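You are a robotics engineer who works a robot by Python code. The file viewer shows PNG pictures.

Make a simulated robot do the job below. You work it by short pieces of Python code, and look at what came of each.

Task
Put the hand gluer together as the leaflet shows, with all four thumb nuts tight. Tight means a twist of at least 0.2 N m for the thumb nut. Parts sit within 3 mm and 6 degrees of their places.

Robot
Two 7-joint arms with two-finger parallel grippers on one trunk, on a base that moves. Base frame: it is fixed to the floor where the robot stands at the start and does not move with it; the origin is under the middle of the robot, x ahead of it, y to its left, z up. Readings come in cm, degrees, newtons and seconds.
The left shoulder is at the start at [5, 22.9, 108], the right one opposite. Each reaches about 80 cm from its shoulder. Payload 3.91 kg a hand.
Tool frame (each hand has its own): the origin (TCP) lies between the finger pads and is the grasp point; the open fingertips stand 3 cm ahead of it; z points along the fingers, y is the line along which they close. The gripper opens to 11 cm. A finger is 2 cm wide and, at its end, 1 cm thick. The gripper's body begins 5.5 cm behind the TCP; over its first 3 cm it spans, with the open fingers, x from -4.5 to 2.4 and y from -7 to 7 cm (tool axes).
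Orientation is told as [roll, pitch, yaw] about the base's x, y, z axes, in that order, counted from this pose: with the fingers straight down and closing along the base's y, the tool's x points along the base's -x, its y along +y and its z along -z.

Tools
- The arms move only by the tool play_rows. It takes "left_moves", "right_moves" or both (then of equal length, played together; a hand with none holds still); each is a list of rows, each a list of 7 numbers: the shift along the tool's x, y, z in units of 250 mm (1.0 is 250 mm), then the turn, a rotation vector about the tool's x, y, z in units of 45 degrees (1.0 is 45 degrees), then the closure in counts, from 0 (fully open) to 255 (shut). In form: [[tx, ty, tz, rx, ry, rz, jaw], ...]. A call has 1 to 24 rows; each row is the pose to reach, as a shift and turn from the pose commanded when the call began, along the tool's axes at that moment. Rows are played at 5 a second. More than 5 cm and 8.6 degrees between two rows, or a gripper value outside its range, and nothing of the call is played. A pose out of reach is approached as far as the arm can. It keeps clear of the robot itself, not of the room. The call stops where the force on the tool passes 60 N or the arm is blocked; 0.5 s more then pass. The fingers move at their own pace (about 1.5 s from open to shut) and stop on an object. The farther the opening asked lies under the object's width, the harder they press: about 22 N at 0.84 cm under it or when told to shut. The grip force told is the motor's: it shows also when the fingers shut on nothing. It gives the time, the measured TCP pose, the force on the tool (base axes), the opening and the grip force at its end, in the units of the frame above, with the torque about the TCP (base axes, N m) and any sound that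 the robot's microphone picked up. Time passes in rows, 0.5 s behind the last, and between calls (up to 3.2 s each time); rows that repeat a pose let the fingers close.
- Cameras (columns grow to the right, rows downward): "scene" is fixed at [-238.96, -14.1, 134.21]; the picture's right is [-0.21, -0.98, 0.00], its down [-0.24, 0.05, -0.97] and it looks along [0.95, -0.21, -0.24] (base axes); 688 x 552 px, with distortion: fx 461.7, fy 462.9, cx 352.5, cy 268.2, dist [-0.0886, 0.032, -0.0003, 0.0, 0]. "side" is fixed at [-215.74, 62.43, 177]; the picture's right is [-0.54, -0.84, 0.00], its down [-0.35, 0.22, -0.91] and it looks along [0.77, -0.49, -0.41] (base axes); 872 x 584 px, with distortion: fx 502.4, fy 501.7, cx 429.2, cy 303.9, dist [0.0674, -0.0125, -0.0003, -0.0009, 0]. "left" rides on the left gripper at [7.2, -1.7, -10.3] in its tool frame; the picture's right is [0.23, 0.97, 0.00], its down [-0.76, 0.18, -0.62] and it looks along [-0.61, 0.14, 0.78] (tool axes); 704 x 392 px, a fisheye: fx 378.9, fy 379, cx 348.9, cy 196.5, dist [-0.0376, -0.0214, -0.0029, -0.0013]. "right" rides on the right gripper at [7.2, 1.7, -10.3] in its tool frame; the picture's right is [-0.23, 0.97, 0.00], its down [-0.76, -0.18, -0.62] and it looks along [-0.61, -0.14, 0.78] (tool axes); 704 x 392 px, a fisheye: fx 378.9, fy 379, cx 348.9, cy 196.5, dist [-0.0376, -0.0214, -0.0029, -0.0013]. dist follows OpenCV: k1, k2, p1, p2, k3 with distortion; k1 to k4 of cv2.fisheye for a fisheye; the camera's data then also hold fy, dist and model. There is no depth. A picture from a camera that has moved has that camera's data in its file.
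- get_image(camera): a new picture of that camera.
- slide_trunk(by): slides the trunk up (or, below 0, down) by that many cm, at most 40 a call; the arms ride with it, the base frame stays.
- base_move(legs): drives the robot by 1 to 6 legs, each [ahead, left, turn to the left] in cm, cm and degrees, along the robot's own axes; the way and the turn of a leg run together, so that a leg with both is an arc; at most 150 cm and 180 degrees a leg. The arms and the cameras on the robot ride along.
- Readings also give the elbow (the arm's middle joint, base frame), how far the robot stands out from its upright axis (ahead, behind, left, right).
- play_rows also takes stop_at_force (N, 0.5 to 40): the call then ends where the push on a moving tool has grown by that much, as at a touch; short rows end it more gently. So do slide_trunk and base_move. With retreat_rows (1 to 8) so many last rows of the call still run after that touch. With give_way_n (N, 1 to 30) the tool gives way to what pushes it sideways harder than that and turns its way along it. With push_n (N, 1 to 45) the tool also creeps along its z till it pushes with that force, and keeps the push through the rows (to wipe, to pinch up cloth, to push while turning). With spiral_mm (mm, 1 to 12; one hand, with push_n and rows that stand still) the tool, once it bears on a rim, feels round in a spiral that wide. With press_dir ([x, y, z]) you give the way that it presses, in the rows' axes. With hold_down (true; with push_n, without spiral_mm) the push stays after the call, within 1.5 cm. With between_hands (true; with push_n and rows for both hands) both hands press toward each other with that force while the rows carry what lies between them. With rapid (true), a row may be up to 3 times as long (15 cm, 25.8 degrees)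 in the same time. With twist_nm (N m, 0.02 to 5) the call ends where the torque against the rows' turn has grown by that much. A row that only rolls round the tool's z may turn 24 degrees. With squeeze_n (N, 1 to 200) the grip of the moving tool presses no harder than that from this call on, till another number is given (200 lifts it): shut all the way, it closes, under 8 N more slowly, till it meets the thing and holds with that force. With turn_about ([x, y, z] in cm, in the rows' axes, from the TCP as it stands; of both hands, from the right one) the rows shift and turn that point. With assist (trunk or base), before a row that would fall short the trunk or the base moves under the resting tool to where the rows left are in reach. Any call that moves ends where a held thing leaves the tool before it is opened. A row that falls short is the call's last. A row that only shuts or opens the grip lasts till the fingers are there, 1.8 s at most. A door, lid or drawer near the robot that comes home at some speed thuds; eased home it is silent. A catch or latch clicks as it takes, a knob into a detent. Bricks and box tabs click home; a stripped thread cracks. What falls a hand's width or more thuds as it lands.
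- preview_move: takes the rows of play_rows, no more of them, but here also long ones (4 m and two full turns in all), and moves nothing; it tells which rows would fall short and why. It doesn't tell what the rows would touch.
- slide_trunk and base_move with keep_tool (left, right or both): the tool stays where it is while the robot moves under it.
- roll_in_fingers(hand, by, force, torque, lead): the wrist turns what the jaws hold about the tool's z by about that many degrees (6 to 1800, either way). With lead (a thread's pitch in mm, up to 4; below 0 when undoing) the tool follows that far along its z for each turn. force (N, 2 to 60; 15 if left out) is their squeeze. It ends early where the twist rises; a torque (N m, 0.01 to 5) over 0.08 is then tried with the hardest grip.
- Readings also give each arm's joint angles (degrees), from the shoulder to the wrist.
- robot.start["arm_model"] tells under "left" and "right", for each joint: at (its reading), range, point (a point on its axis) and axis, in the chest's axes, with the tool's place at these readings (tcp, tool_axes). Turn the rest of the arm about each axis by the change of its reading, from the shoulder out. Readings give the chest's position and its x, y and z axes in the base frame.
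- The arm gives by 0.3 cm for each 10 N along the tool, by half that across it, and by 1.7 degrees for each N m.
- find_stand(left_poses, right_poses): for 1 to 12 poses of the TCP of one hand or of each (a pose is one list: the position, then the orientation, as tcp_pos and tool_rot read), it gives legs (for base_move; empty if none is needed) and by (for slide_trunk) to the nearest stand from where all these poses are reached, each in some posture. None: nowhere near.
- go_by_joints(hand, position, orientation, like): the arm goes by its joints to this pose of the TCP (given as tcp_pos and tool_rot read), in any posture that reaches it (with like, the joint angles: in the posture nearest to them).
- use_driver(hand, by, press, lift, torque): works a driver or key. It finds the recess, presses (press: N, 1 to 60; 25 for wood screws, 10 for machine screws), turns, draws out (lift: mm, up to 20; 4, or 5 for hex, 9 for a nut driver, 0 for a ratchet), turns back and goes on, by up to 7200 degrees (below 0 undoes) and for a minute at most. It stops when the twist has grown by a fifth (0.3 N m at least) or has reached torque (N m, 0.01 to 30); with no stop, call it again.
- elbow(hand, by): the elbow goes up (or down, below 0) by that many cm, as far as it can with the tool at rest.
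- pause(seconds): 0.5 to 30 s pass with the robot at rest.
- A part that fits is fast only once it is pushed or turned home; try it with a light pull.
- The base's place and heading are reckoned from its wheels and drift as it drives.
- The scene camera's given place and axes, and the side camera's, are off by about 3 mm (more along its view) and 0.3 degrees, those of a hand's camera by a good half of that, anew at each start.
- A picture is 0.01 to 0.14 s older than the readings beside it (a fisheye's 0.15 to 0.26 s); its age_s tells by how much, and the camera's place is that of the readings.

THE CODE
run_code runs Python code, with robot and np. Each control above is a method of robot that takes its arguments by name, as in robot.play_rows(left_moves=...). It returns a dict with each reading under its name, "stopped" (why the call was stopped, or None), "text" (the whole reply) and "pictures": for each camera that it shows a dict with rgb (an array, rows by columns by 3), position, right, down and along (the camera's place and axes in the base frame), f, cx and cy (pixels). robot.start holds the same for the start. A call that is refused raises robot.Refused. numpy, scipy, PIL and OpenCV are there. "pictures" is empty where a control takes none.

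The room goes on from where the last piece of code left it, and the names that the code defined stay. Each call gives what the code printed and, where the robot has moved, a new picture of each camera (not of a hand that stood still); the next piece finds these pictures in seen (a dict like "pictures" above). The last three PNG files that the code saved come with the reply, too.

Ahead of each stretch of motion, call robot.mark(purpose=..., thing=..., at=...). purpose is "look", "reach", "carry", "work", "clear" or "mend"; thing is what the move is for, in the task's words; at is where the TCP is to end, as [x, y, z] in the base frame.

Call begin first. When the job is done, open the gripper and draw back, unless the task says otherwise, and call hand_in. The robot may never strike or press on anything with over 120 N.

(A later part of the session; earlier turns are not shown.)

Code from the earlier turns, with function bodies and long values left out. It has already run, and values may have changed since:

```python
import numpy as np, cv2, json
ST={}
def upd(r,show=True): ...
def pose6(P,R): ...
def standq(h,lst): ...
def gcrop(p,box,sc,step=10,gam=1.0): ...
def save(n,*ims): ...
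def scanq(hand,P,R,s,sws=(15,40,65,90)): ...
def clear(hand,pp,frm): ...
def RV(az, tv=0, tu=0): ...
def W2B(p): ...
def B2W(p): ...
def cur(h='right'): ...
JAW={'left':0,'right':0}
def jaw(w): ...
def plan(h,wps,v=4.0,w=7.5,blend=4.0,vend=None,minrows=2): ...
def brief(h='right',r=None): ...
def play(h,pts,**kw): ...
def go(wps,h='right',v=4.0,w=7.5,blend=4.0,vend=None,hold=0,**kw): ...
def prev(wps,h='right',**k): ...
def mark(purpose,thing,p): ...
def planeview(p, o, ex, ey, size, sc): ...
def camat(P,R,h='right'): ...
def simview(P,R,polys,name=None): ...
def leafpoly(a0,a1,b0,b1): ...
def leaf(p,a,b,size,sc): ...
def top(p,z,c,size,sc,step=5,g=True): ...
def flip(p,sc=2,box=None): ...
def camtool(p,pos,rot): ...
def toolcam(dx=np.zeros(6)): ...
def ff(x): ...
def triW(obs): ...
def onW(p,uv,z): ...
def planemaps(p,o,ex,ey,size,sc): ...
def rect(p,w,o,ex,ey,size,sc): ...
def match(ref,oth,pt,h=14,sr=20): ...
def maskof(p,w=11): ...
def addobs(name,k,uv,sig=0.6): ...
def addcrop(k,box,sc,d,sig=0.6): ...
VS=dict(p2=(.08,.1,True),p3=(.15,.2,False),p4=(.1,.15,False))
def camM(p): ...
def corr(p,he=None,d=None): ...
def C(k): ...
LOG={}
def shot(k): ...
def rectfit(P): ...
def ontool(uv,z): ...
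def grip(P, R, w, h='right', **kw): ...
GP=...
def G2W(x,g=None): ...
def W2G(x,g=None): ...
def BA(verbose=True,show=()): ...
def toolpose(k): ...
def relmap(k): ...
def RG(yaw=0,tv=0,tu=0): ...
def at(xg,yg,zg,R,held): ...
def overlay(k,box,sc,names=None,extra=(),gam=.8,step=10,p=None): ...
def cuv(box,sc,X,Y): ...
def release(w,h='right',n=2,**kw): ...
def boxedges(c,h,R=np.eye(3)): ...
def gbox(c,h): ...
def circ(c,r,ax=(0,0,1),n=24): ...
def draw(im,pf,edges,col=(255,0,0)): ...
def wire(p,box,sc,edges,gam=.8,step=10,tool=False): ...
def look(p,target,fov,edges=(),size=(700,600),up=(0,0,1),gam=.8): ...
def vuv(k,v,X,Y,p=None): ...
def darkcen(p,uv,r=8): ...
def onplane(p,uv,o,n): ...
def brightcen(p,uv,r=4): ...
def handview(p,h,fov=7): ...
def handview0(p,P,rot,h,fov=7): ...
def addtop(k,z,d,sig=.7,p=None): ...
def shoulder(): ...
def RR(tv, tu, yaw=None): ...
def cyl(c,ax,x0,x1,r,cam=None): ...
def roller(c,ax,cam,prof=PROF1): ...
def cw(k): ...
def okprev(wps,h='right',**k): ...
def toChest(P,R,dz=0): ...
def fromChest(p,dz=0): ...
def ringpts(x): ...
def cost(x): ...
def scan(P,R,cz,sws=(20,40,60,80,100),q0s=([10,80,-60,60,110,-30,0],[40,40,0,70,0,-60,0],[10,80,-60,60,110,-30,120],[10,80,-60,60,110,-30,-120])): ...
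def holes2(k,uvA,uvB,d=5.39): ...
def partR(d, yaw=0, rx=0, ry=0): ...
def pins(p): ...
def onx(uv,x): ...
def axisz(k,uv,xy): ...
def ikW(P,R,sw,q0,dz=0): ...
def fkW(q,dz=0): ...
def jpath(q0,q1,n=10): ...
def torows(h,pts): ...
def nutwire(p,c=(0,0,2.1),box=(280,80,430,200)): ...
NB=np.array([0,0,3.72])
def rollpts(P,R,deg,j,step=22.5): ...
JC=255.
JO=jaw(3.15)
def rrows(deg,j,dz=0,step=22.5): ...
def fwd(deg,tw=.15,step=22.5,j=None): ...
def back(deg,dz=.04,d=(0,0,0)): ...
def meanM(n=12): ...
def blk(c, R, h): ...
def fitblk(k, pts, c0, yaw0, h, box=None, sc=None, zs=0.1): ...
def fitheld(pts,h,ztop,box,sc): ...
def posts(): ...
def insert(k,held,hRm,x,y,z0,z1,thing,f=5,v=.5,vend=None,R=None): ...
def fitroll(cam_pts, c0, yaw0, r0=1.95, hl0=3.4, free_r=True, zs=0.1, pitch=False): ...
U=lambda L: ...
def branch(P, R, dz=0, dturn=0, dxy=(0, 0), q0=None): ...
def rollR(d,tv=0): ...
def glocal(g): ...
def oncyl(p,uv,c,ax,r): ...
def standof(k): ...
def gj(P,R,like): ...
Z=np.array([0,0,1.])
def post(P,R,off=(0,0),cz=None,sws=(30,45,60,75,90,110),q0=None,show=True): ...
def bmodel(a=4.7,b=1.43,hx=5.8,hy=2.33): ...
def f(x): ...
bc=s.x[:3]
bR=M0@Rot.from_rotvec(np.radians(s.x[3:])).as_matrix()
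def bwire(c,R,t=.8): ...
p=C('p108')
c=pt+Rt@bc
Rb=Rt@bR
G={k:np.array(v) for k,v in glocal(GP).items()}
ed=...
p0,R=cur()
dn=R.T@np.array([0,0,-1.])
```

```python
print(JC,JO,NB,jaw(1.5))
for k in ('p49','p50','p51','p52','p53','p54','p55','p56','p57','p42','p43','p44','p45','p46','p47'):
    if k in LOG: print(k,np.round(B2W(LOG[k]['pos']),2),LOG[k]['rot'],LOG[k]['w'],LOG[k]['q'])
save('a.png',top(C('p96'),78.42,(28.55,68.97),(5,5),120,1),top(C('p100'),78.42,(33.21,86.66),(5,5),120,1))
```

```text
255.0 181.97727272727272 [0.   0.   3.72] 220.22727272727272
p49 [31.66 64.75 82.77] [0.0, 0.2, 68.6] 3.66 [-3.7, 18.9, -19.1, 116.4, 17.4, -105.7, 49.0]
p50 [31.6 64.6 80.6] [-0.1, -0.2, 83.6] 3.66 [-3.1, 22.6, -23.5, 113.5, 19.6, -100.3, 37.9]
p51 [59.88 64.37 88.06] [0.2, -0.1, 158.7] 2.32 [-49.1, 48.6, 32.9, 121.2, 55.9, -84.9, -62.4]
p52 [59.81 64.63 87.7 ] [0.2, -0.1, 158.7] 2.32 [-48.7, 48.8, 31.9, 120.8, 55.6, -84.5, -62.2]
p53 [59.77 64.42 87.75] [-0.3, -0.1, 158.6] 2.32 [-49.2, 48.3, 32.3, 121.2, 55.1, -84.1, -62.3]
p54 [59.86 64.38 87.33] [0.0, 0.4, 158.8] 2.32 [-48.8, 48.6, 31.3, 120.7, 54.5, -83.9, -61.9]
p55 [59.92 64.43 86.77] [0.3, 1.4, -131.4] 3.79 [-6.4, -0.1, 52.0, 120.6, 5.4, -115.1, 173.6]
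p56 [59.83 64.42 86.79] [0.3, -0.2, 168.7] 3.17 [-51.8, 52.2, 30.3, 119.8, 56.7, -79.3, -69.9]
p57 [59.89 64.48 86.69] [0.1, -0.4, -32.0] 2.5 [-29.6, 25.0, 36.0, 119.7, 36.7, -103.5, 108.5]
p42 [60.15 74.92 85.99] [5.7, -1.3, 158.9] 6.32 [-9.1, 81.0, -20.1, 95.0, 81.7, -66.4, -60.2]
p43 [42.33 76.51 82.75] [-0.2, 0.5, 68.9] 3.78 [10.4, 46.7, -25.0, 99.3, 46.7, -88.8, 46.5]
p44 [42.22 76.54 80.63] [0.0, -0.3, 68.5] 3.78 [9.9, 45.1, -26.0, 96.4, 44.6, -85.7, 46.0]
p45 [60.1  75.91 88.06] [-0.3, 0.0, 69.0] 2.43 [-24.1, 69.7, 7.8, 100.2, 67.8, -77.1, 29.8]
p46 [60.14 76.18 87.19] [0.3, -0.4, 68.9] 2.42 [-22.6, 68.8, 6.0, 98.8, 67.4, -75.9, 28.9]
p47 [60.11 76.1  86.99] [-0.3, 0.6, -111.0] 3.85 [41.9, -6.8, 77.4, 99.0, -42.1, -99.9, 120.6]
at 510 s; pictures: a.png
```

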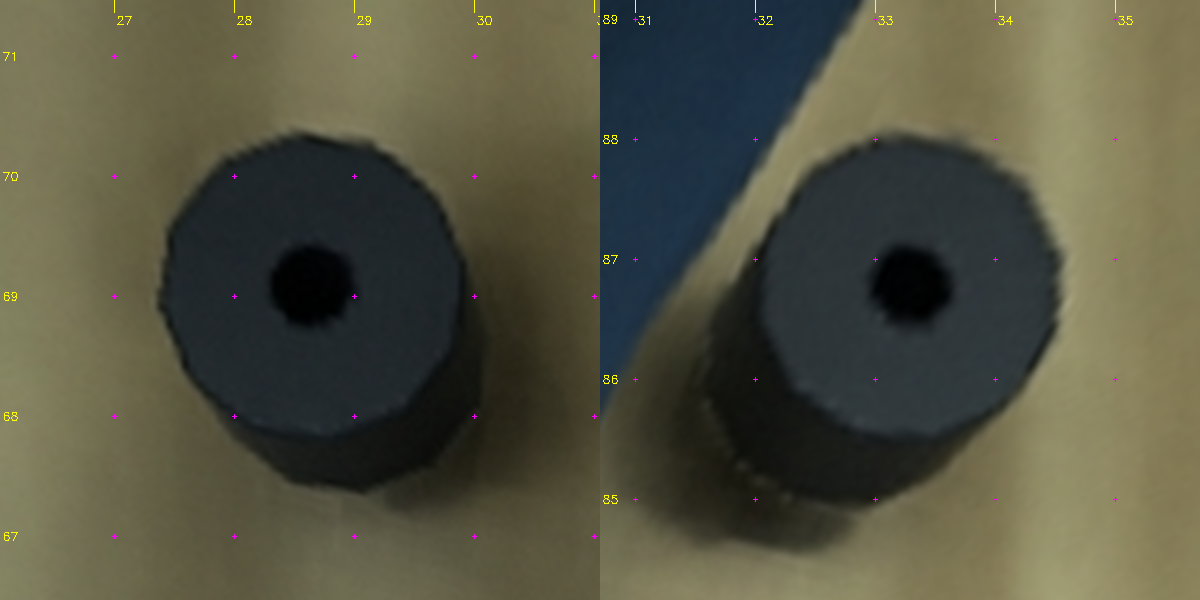

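```python
p0,R0_=cur()
wp=[(p0+[-.5,0,4],R0_,jaw(3.7)),([42,69.5,96],RV(100,0,8),None),([28.65,69.1,90],RV(109.5),None),([28.65,69.1,83.6],RV(109.5),None)]
mark('clear','bridge',p0+[0,0,4])
if okprev(wp,blend=2.5):
    release(3.7)
    shot('p111')
    mark('reach','thumb nut',[28.65,69.1,80.5])
    go(wp,blend=2.5,hold=2)
    shot('p112');save('a.png',gcrop(C('p112'),(290,60,420,170),7,10,.7))
```

```text
12 rows: every row is in reach
t 511.1 stop None | p [57.96 70.51 92.14] rpy [ 0.6 20.1 89.1] F [ 0.6  0.6 -0.8] M [0.03 0.   0.01] w 3.7 g 0.0
   q [-44.3, 59.3, 28.9, 116.9, 48.6, -98.6, -42.8] elbow [ 71.9  48.7 114.3] chest z 126.28
   >> right_mean force: [0.13, -0.53, -0.06]
   >> right joints allow a turn about the tool's z of: [230.0, -140.0]
p111 cam in tool [  7.31   1.84 -10.3 ] rot [0.16 0.03 0.12]
t 514.2 stop None | p [28.88 68.95 83.15] rpy [  0.3   0.1 109.5] F [ 0.2 -0.6 -0.7] M [-0.02  0.   -0.04] w 3.7 g 0.1
   q [13.4, 43.4, -34.9, 103.8, 43.2, -89.2, -38.4] elbow [ 56.5  58.2 104.2] chest z 126.48
   >> right_mean force: [-0.11, -0.05, -0.17]
   >> right joints allow a turn about the tool's z of: [200.0, -150.0]
p112 cam in tool [  7.31   1.61 -10.42] rot [ 0.02 -0.03  0.17]
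at 514 s; pictures: scene, right, side, a.png
```

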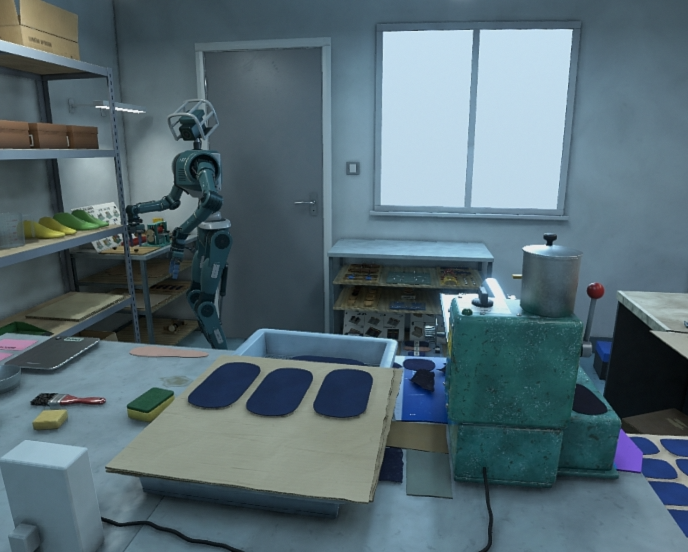

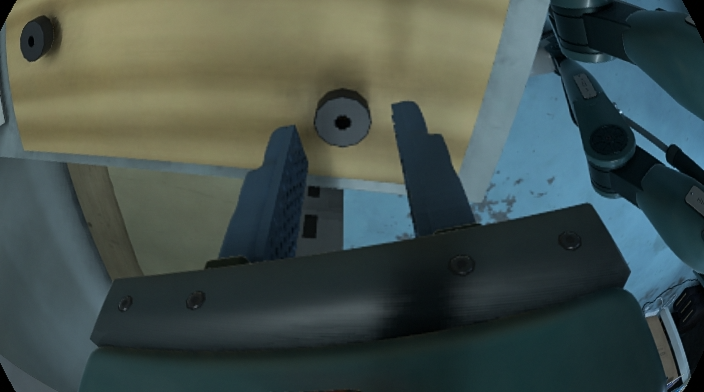

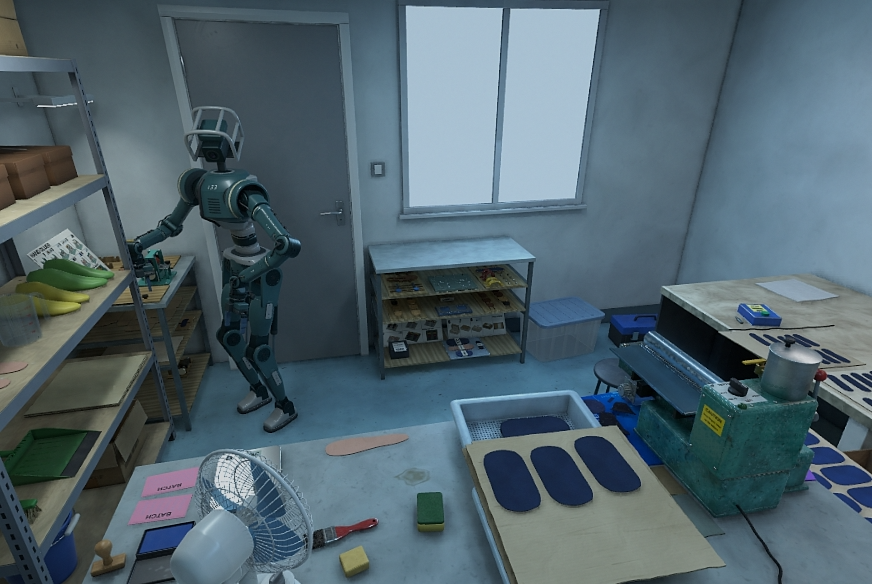

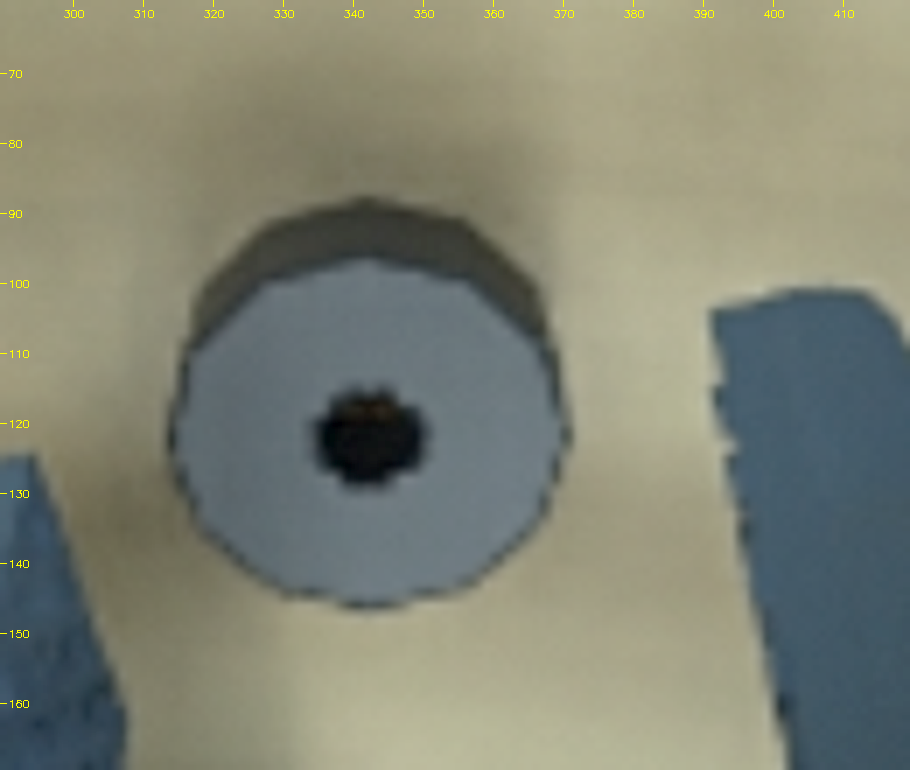

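```python
p=C('p112');box=(290,60)
V=[onplane(p,cuv(box,7,*q),Z*78.42,Z) for q in ((368,257),(572,437),(370,608),(167,437))];c=np.mean(V,0)
print(c,[(round(np.linalg.norm(v-c),2),round(np.degrees(np.arctan2(*(v-c)[1::-1]))%30,1)) for v in V],toolpose('p112')[0])
yw=np.mean([np.degrees(np.arctan2(*(v-c)[1::-1]))%30 for v in V])+105
m=relmap('p112');Pm,Rm=m([c[0],c[1],80.52],RV(yw));wp=[(Pm,Rm,None)]
if okprev(wp):
    r=go(wp,v=1.5,stop_at_force=6)
    if not r['stopped']:
        r=release(1.4,n=2)
        shot('p113');save('a.png',nutwire(C('p113')))
```

```text
[28.6  69.2  78.42] [(np.float64(1.26), np.float64(6.1)), (np.float64(1.29), np.float64(6.3)), (np.float64(1.28), np.float64(6.0)), (np.float64(1.29), np.float64(5.5))] [28.96 69.02 83.13]
3 rows: every row is in reach
t 515.8 stop None | p [28.37 69.18 80.58] rpy [  0.    0.2 111.3] F [ 0.4  0.3 -0.2] M [ 0.04 -0.01  0.  ] w 3.7 g 0.1
   q [13.9, 41.5, -37.0, 99.0, 41.3, -85.7, -41.3] elbow [ 55.7  57.4 103.7] chest z 126.48
   >> right joints allow a turn about the tool's z of: [200.0, -140.0]
t 516.8 stop None | p [28.37 69.18 80.58] rpy [  0.    0.2 111.3] F [0.7 0.2 0.4] M [-0.02  0.02  0.  ] w 2.38 g 20.8
   q [13.9, 41.4, -37.0, 99.0, 41.2, -85.7, -41.3] elbow [ 55.7  57.4 103.7] chest z 126.48
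   >> right_mean force: [0.09, 0.21, 0.33]
   >> right joints allow a turn about the tool's z of: [200.0, -140.0]
p113 cam in tool [  7.31   1.62 -10.44] rot [ 0.08 -0.04  0.13]
at 517 s; pictures: scene, right, side, a.png
```

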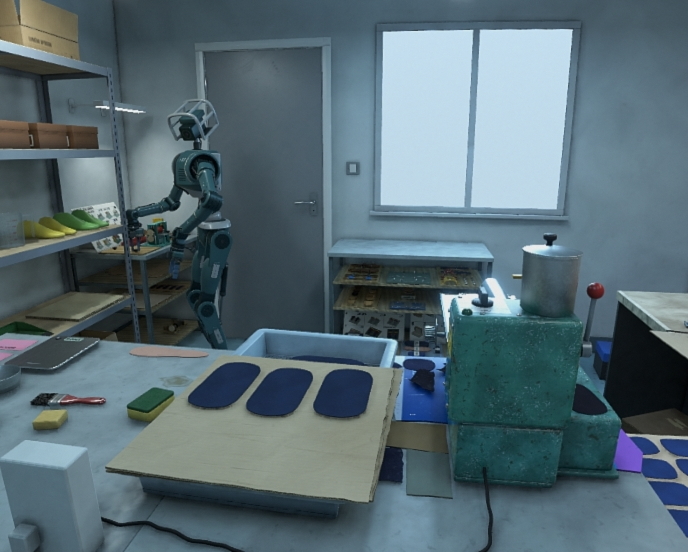

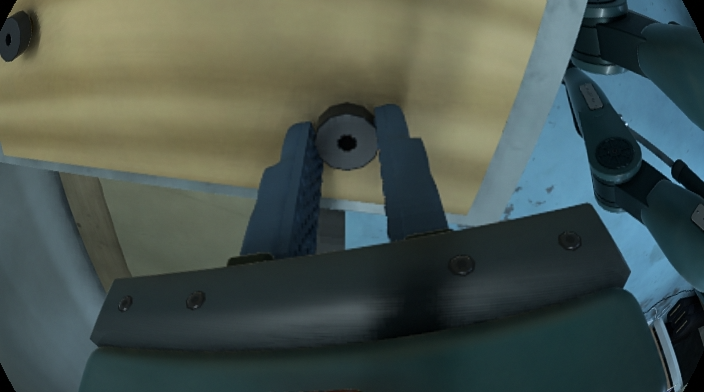

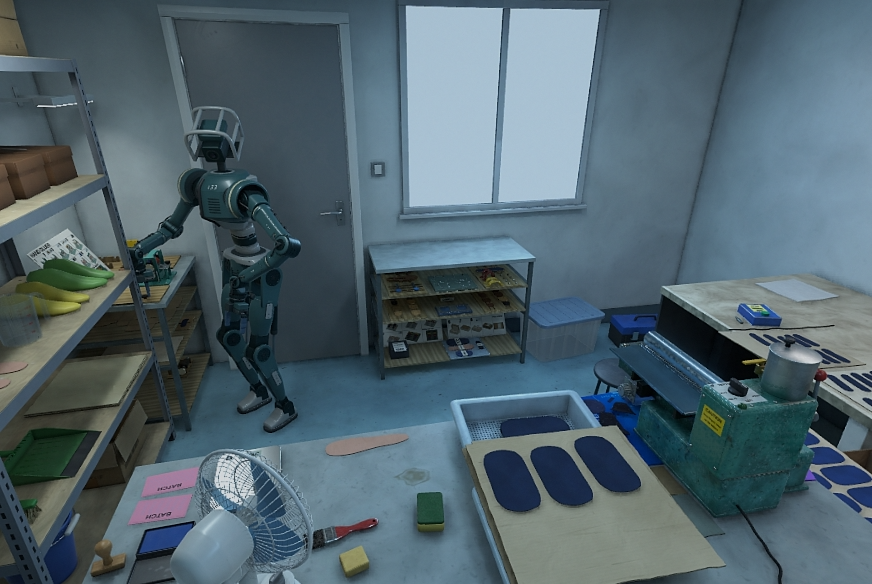

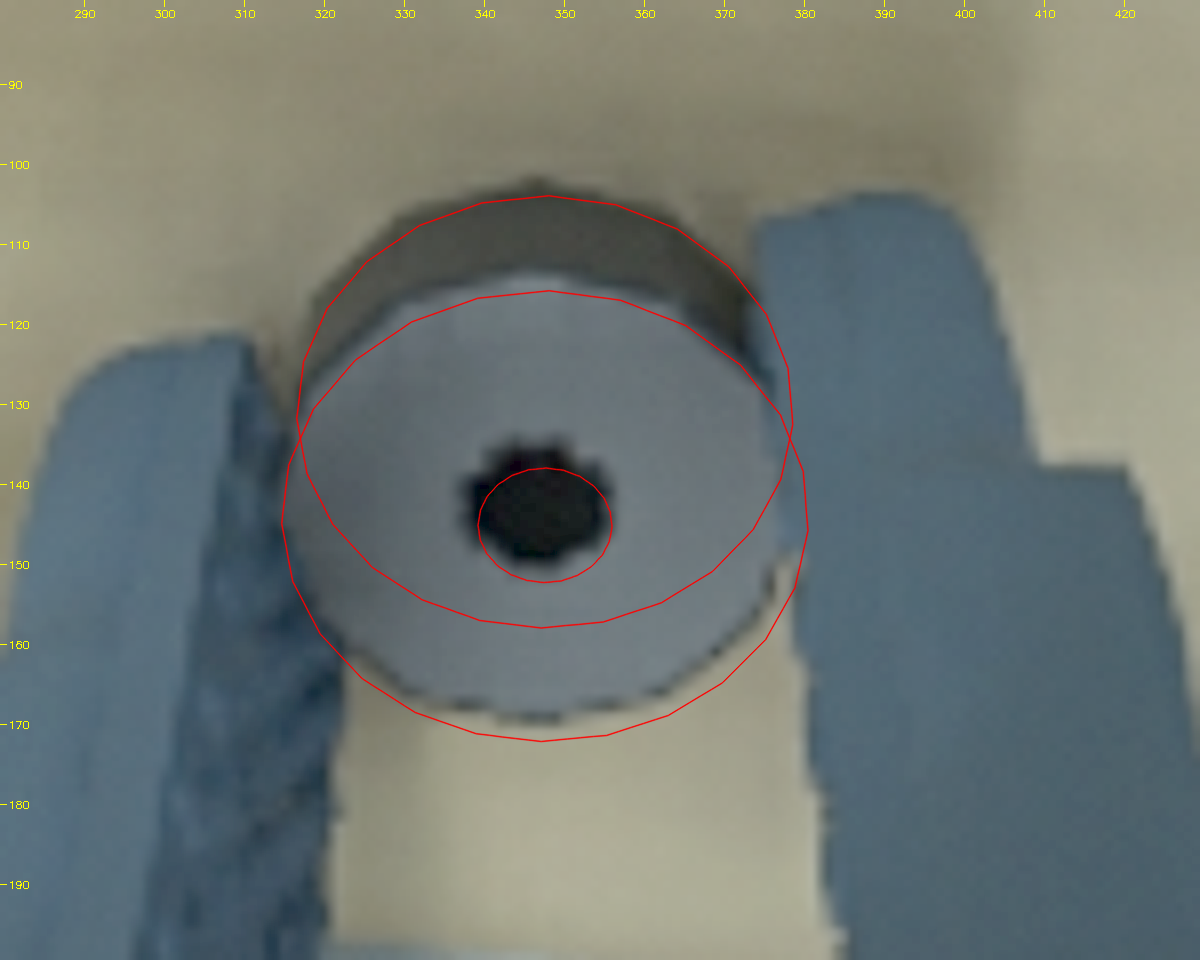

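```python
t=ontool(cuv((280,80),8,536,503),2.15);NB=t+[0,0,1.6];print(NB)
R=RG(165);p0,R0_=cur()
H=at(-5.8,-2.34,14.65,R,NB);print(H)
wp=[(p0+[0,0,6],R0_,None),([40,68.5,97],RG(145),None),(H+[0,0,2],R,None),(H,R,None)]
if okprev(wp,blend=2.5):
    mark('carry','thumb nut',H)
    go(wp,blend=2.5,vend=1.0,hold=3)
    shot('p114');save('a.png',overlay('p114',(200,0,660,260),3))
```

```text
[ 0.1  -0.02  3.75]
[51.5  68.02 95.25]
12 rows: every row is in reach
t 520.2 stop None | p [51.59 67.95 95.41] rpy [ -0.1   0.  163.4] F [-1.1  0.3  0.8] M [-0.03  0.01  0.03] w 2.38 g 21.2
   q [-0.3, 115.9, -48.7, 126.6, 84.6, -36.3, -99.3] elbow [ 66.6  58.4 138.7] chest z 126.48
   >> right_mean force: [-0.2, -0.11, -0.33]
   >> right joints allow a turn about the tool's z of: [270.0, -70.0]
p114 cam in tool [  7.24   1.65 -10.38] rot [0.02 0.22 0.04]
at 520 s; pictures: scene, right, side, a.png
```

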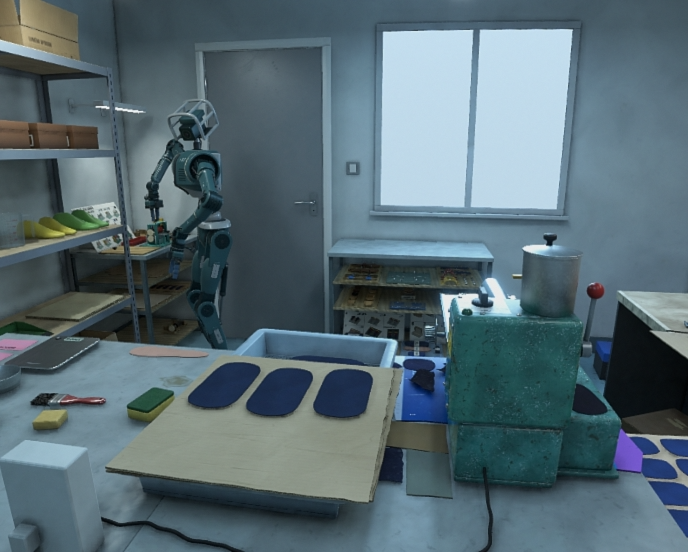

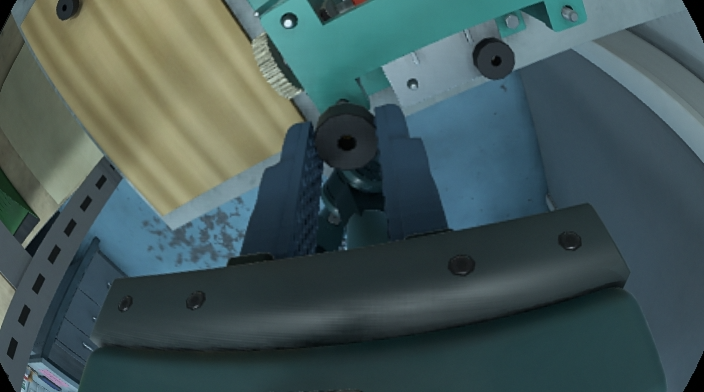

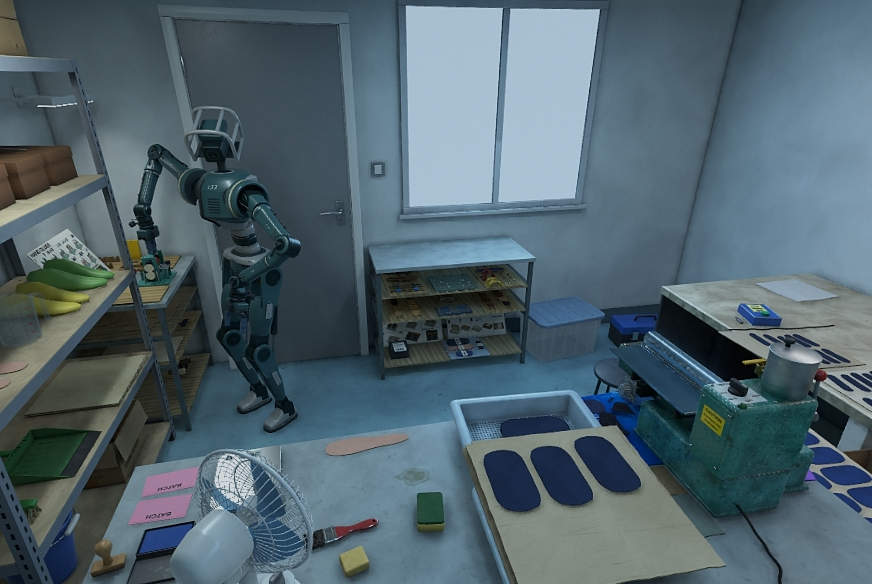

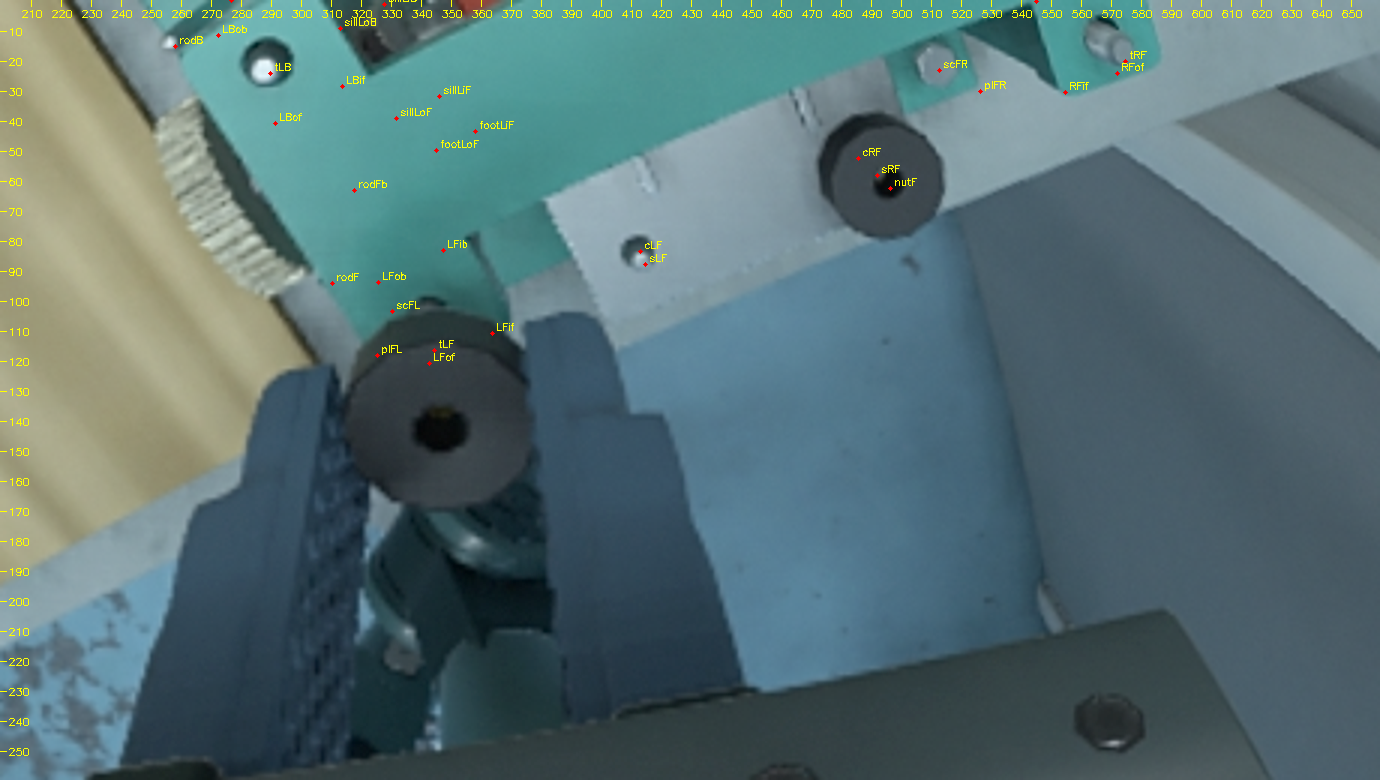

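```python
p=C('p114')
save('a.png',gcrop(p,(245,0,365,115),7,10,.8),gcrop(p,(395,70,430,100),7,10,1))
save('b.png',gcrop(p,(465,0,595,85),8,10,.8))
```

```text
at 520 s; pictures: a.png, b.png
```

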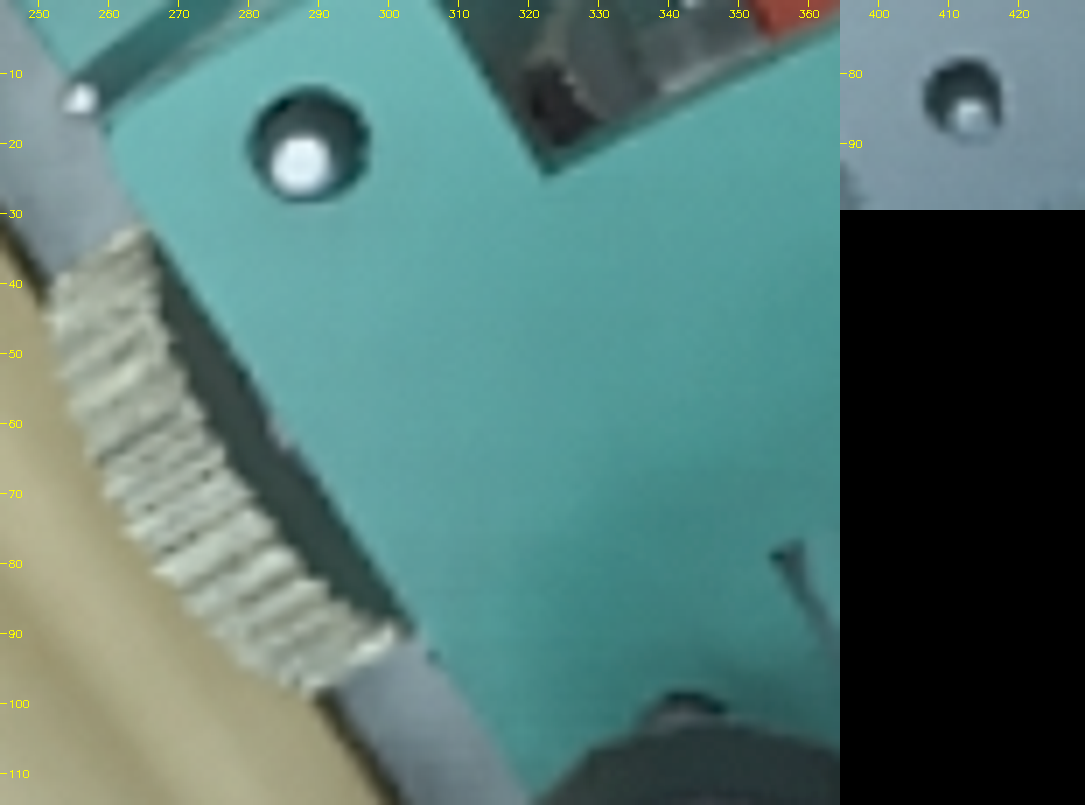

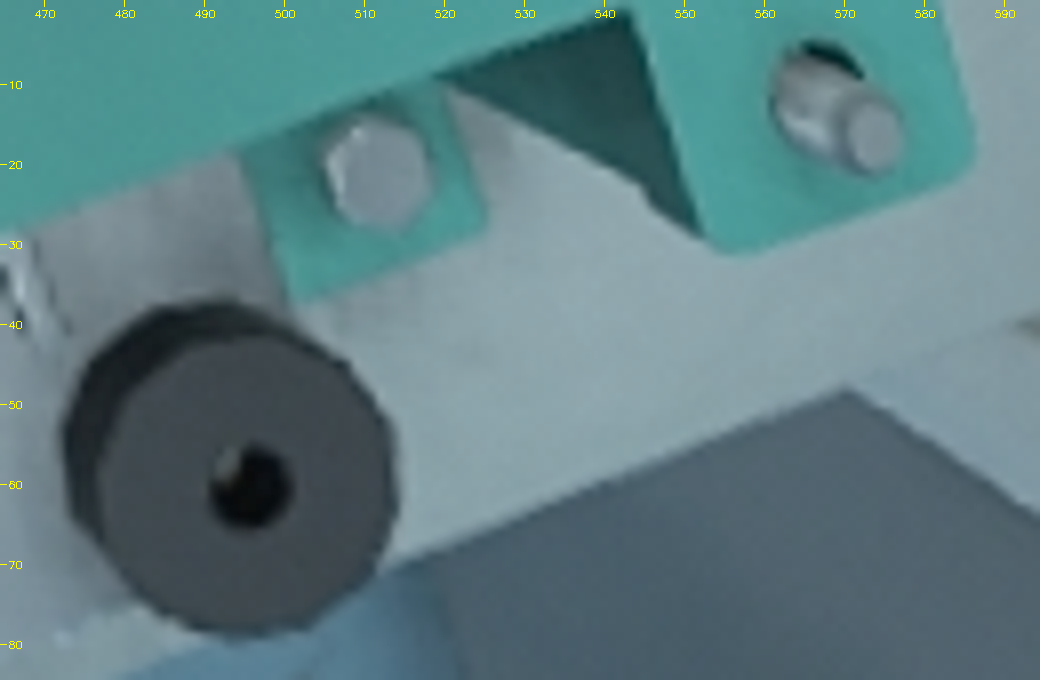

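```python
VS['p114']=(.3,.25,False)
addcrop('p114',(245,0),7,dict(rodB=(80,98),tLB=(301,162)))
addcrop('p114',(395,70),7,dict(sLF=(971-840,119)))
addcrop('p114',(465,0),8,dict(scFR=(381,173),plFR=(491,227),nutF=(250,486),tRF=(874,135)))
HE,DV,XP=BA(False,());print(DV['p114'])
p=C('p114');pt,Rt=toolpose('p114');print('nut bottom',W2G(pt+Rt@NB),Rt[:,2])
for z in (13.1,13.2,13.3): print(z,[np.round(W2G(onplane(p,uv,G2W([0,0,z]),Z)),2) for uv in (cuv((245,0),7,308,145),cuv((245,0),7,548,180),cuv((465,0),8,628,5),cuv((245,0),7,686,692))])
r=insert('p114',NB,None,-5.8,-2.34,14.45,13.45,'thumb nut',f=3,v=.2,R=RG(165))
```

```text
[-0.01 -0.13 -0.04 -0.04  0.   -0.19]
nut bottom [-5.66 -2.46 14.69] [-0.  0. -1.]
13.1 [array([-5.78,  2.35, 13.1 ]), array([-4.67,  1.41, 13.1 ]), array([ 4.83, -1.42, 13.1 ]), array([-5.62, -1.98, 13.1 ])]
13.2 [array([-5.76,  2.36, 13.2 ]), array([-4.65,  1.43, 13.2 ]), array([ 4.79, -1.39, 13.2 ]), array([-5.6 , -1.95, 13.2 ])]
13.3 [array([-5.73,  2.37, 13.3 ]), array([-4.63,  1.45, 13.3 ]), array([ 4.75, -1.36, 13.3 ]), array([-5.57, -1.91, 13.3 ])]
t 522.1 stop stopped in row 7 (right hand): the force on the tool changed by as much as was asked; the commanded pose now lies on the row's line, as far along as the tool got | p [51.45 68.1  94.4 ] rpy [  0.2   0.2 164.1] F [ 2.4 -0.1 -0.2] M [-0.   -0.11 -0.03] w 2.38 g 20.6
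   q [-1.3, 113.8, -47.8, 125.5, 82.5, -37.2, -98.6] elbow [ 66.7  58.9 137.9] chest z 126.48
   >> right joints allow a turn about the tool's z of: [270.0, -70.0]
   >> stopped in row 7 (right hand): the force on the tool changed by as much as was asked; the commanded pose now lies on the row's line, as far along as the tool got
at 522 s; pictures: scene, right, side
```

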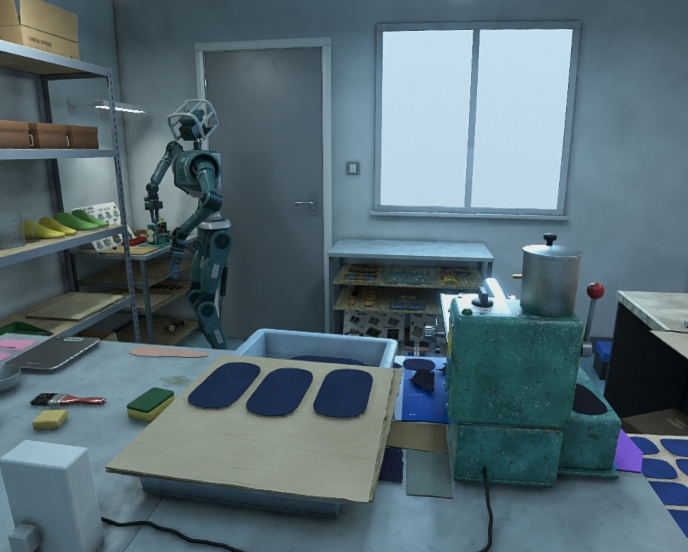

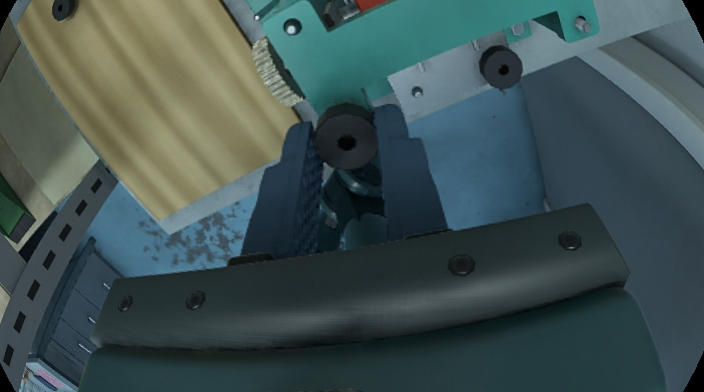

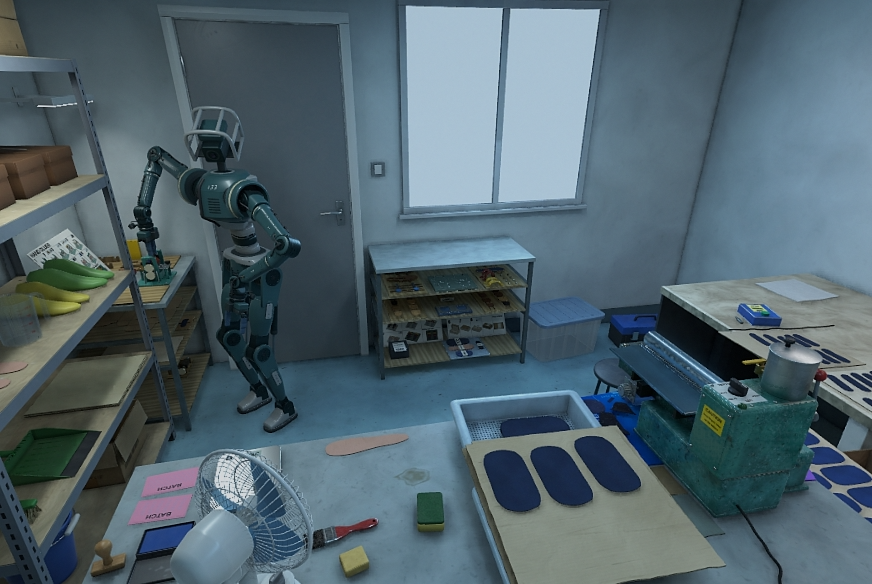

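```python
p0,R0_=cur();s=R0_.T@np.array([.05,0,0])/25
mark('work','thumb nut',p0+[0,0,-.5])
rows=[[float(s[0]),float(s[1]),0,*x[3:]] for x in [[0,0,0,0,0,0,JC]]+rrows(270,JC)]
r=upd(robot.play_rows(right_moves=rows,push_n=3,twist_nm=.15,turn_about=[float(NB[0]),float(NB[1]),3.0]),False);JAW['right']=JC;brief('right',r)
```

```text
t 525.9 stop None | p [51.7  68.26 94.37] rpy [  -0.1    0.  -106.1] F [ 3.6 -1.2  3.1] M [ 0.01 -0.17  0.04] w 2.32 g 20.1
   q [13.7, 109.6, -58.2, 124.9, 81.3, -43.9, 168.6] elbow [ 69.   57.1 135. ] chest z 126.48
   >> right joints allow a turn about the tool's z of: [0.0, -340.0]
at 526 s; pictures: scene, right, side
```

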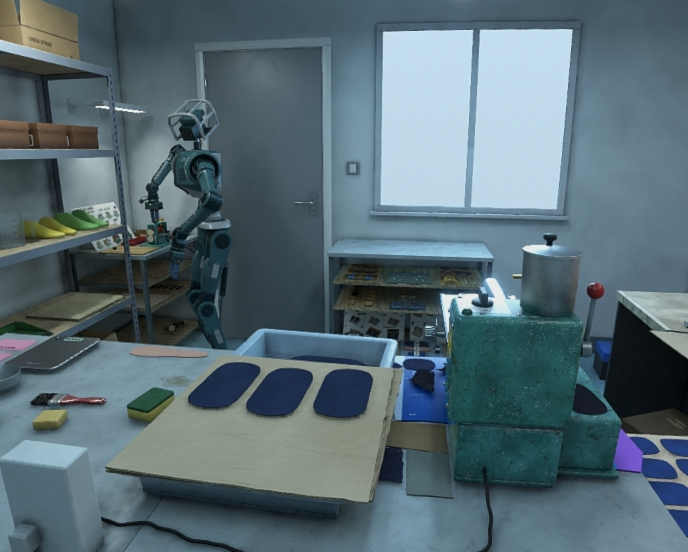

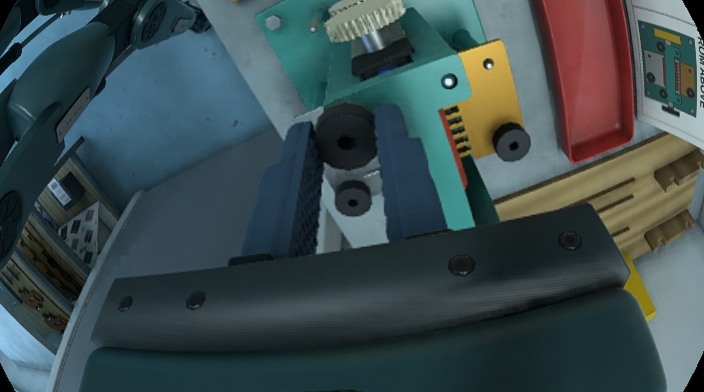

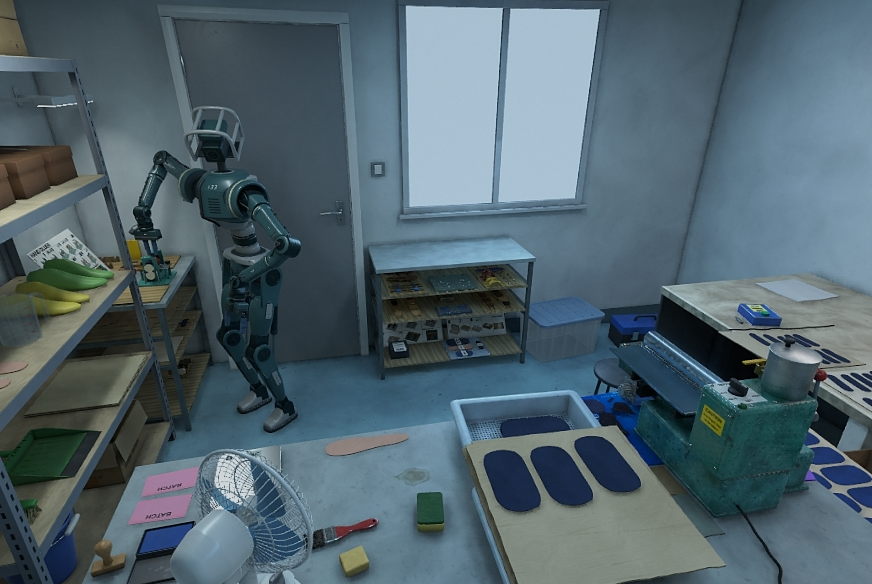

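```python
r=back(300,dz=0.0,d=(-.04,.01,0))
shot('p115')
r=fwd(295)
save('a.png',nutwire(C('p115')))
```

```text
t 530.2 stop None | p [51.48 68.33 94.38] rpy [  -0.4   -0.1 -165.5] F [-0.6 -0.7  0.4] M [-0.02 -0.04  0.01] w 3.13 g 0.0
   q [-1.4, 113.5, -47.8, 124.8, 83.8, -36.8, -130.4] elbow [ 66.8  58.9 137.5] chest z 126.48
   >> right joints allow a turn about the tool's z of: [300.0, -40.0]
p115 cam in tool [  7.23   1.71 -10.3 ] rot [-0.04  0.08  0.13]
t 533.8 stop None | p [51.63 68.3  94.13] rpy [  -0.     0.2 -100.7] F [ 2.5 -0.5  0.7] M [ 0.07 -0.11  0.02] w 2.47 g 22.1
   q [14.6, 109.2, -59.0, 124.9, 80.7, -43.9, 163.7] elbow [ 68.8  57.1 135.1] chest z 126.48
   >> right joints allow a turn about the tool's z of: [10.0, -340.0]
at 534 s; pictures: scene, right, side, a.png
```

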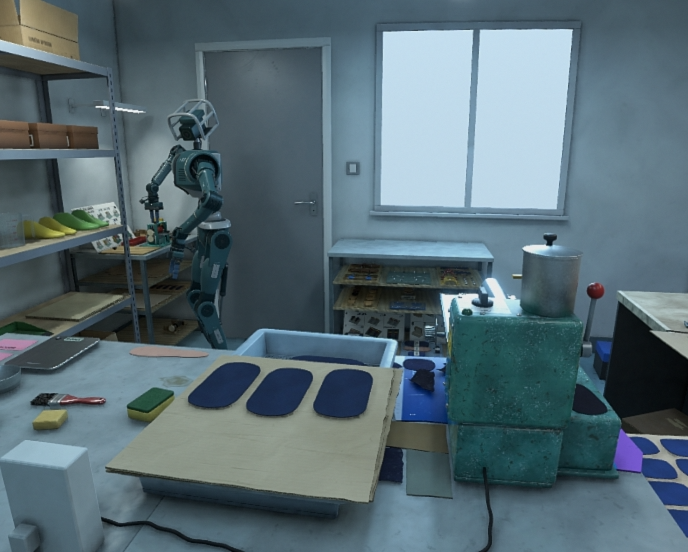

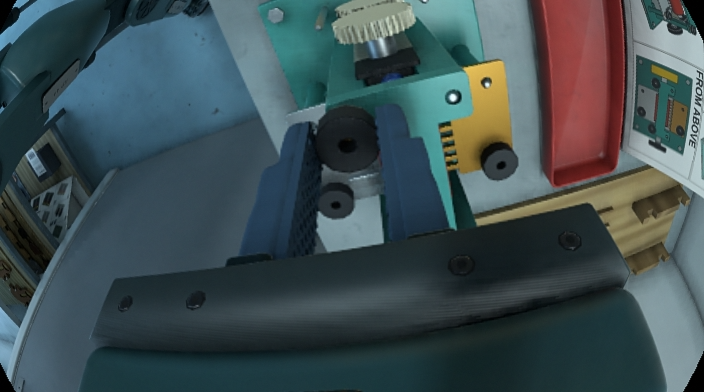

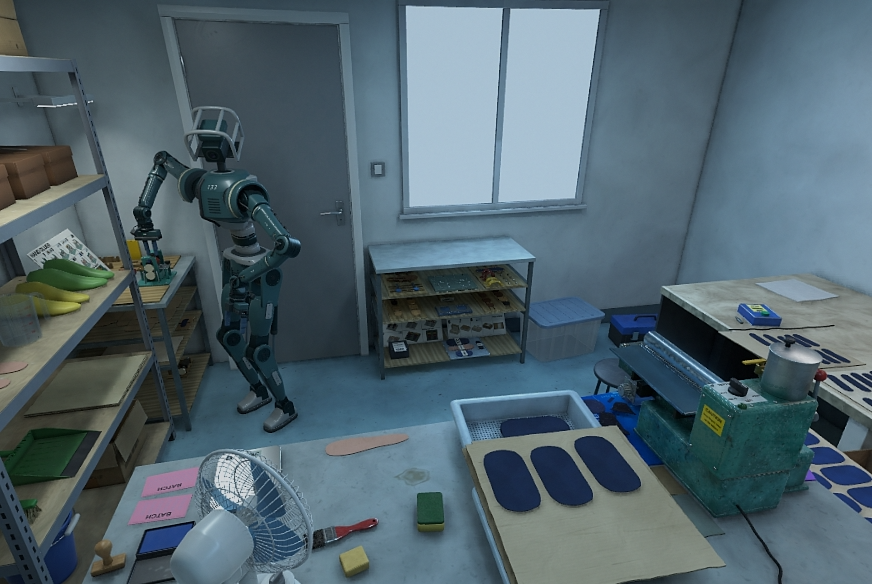

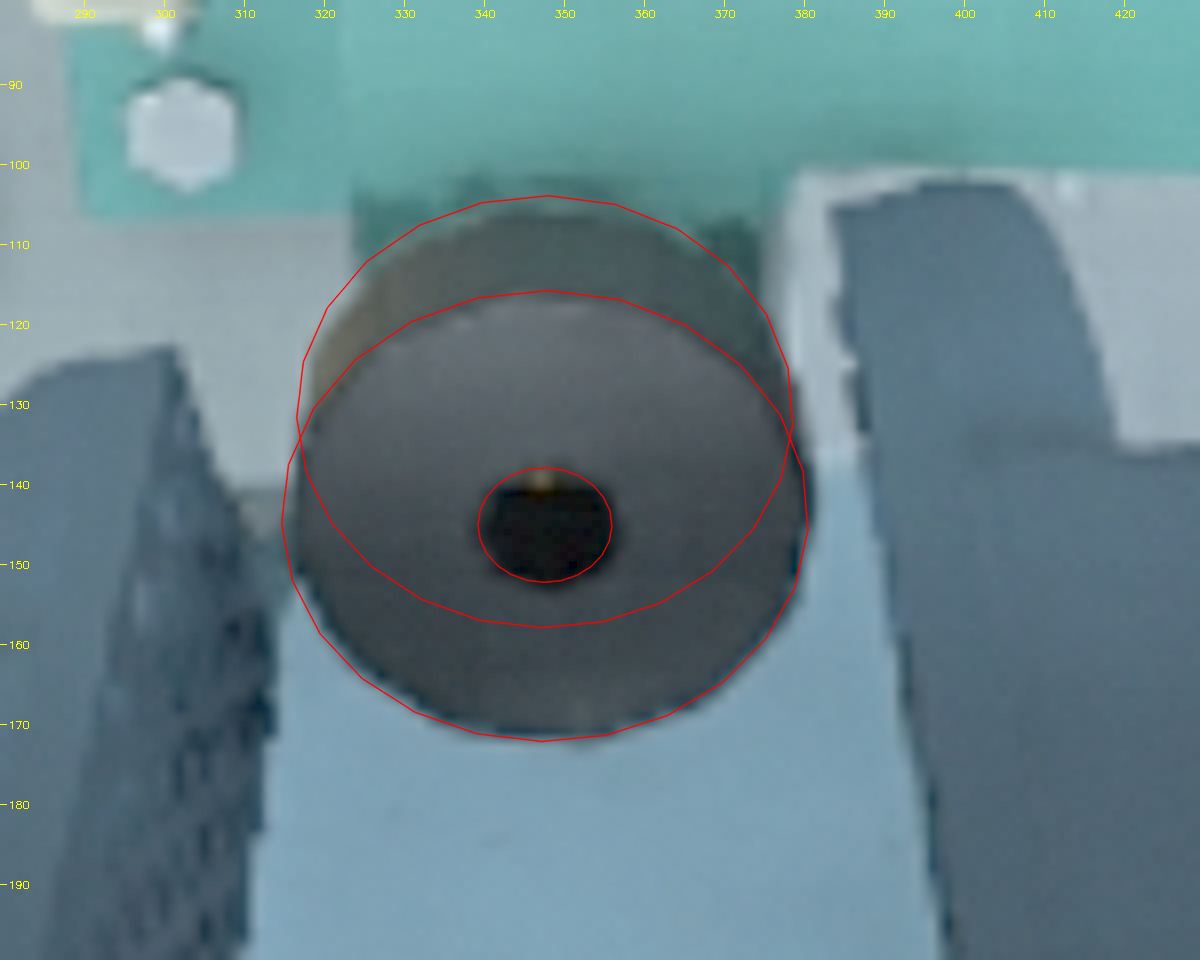

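```python
tot=565
for i in range(3):
    r=back(300,dz=.07,d=(.02,0,0) if i==0 else (0,0,0))
    y0=ST['right_joint angles'][6]
    r=fwd(300)
    tot+=ST['right_joint angles'][6]-y0+5;print('total',round(tot))
    if r['stopped']: break
shot('p116');save('a.png',nutwire(C('p116')))
```

```text
t 537.7 stop None | p [51.46 68.19 94.21] rpy [  -0.1   -0.1 -160.6] F [-0.2 -0.1 -0.5] M [-0.01 -0.01 -0.02] w 3.14 g 0.0
   q [-1.4, 113.4, -47.7, 124.9, 83.6, -37.2, -135.1] elbow [ 66.8  58.8 137.2] chest z 126.48
   >> right joints allow a turn about the tool's z of: [310.0, -40.0]
t 541.4 stop None | p [51.58 68.33 94.2 ] rpy [  -0.1    0.2 -100.8] F [2.7 1.1 1.5] M [0.03 0.01 0.04] w 2.48 g 22.2
   q [13.6, 109.1, -58.3, 124.8, 80.5, -43.6, 164.1] elbow [ 69.   57.4 135.4] chest z 126.71
   >> right joints allow a turn about the tool's z of: [10.0, -340.0]
total 869
t 545.1 stop None | p [51.52 68.19 94.27] rpy [   0.    -0.2 -160.7] F [-0.  -0.5  0.2] M [ 0.02 -0.   -0.02] w 3.2 g 0.2
   q [-3.0, 113.5, -46.8, 124.6, 83.2, -36.6, -134.5] elbow [ 66.5  59.1 137.4] chest z 126.71
   >> right joints allow a turn about the tool's z of: [310.0, -40.0]
t 549.3 stop None | p [51.61 68.09 94.06] rpy [  -0.1    0.1 -100.6] F [-0.5 -2.2 -2.8] M [ 0.04 -0.03 -0.03] w 2.35 g 22.0
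   q [13.9, 108.9, -58.6, 124.7, 80.4, -43.7, 163.9] elbow [ 68.8  57.4 135. ] chest z 126.7
   >> right joints allow a turn about the tool's z of: [10.0, -330.0]
total 1173
t 553.9 stop None | p [51.48 68.29 94.05] rpy [  -0.6   -0.3 -161. ] F [-0.3 -0.2  0. ] M [-0.02  0.02 -0.01] w 3.15 g 0.0
   q [-2.1, 113.2, -47.6, 124.3, 84.0, -36.4, -135.4] elbow [ 66.7  59.  137.5] chest z 126.71
   >> right joints allow a turn about the tool's z of: [310.0, -40.0]
t 558.1 stop stopped in row 15 (right hand): the torque grew by the amount asked; the commanded pose is now the measured one | p [51.44 68.25 94.09] rpy [ -0.1   0.3 -92.3] F [-0.   0.1 -0.1] M [-0.   -0.02 -0.08] w 2.44 g 21.9
   q [14.2, 108.6, -58.8, 124.6, 80.3, -43.9, 155.4] elbow [ 68.9  57.3 134.7] chest z 126.71
   >> right joints allow a turn about the tool's z of: [10.0, -330.0]
   >> stopped in row 15 (right hand): the torque grew by the amount asked; the commanded pose is now the measured one
total 1468
p116 cam in tool [  7.09   1.7  -10.39] rot [ 0.01 -0.07  0.08]
at 558 s; pictures: scene, right, side, a.png
```

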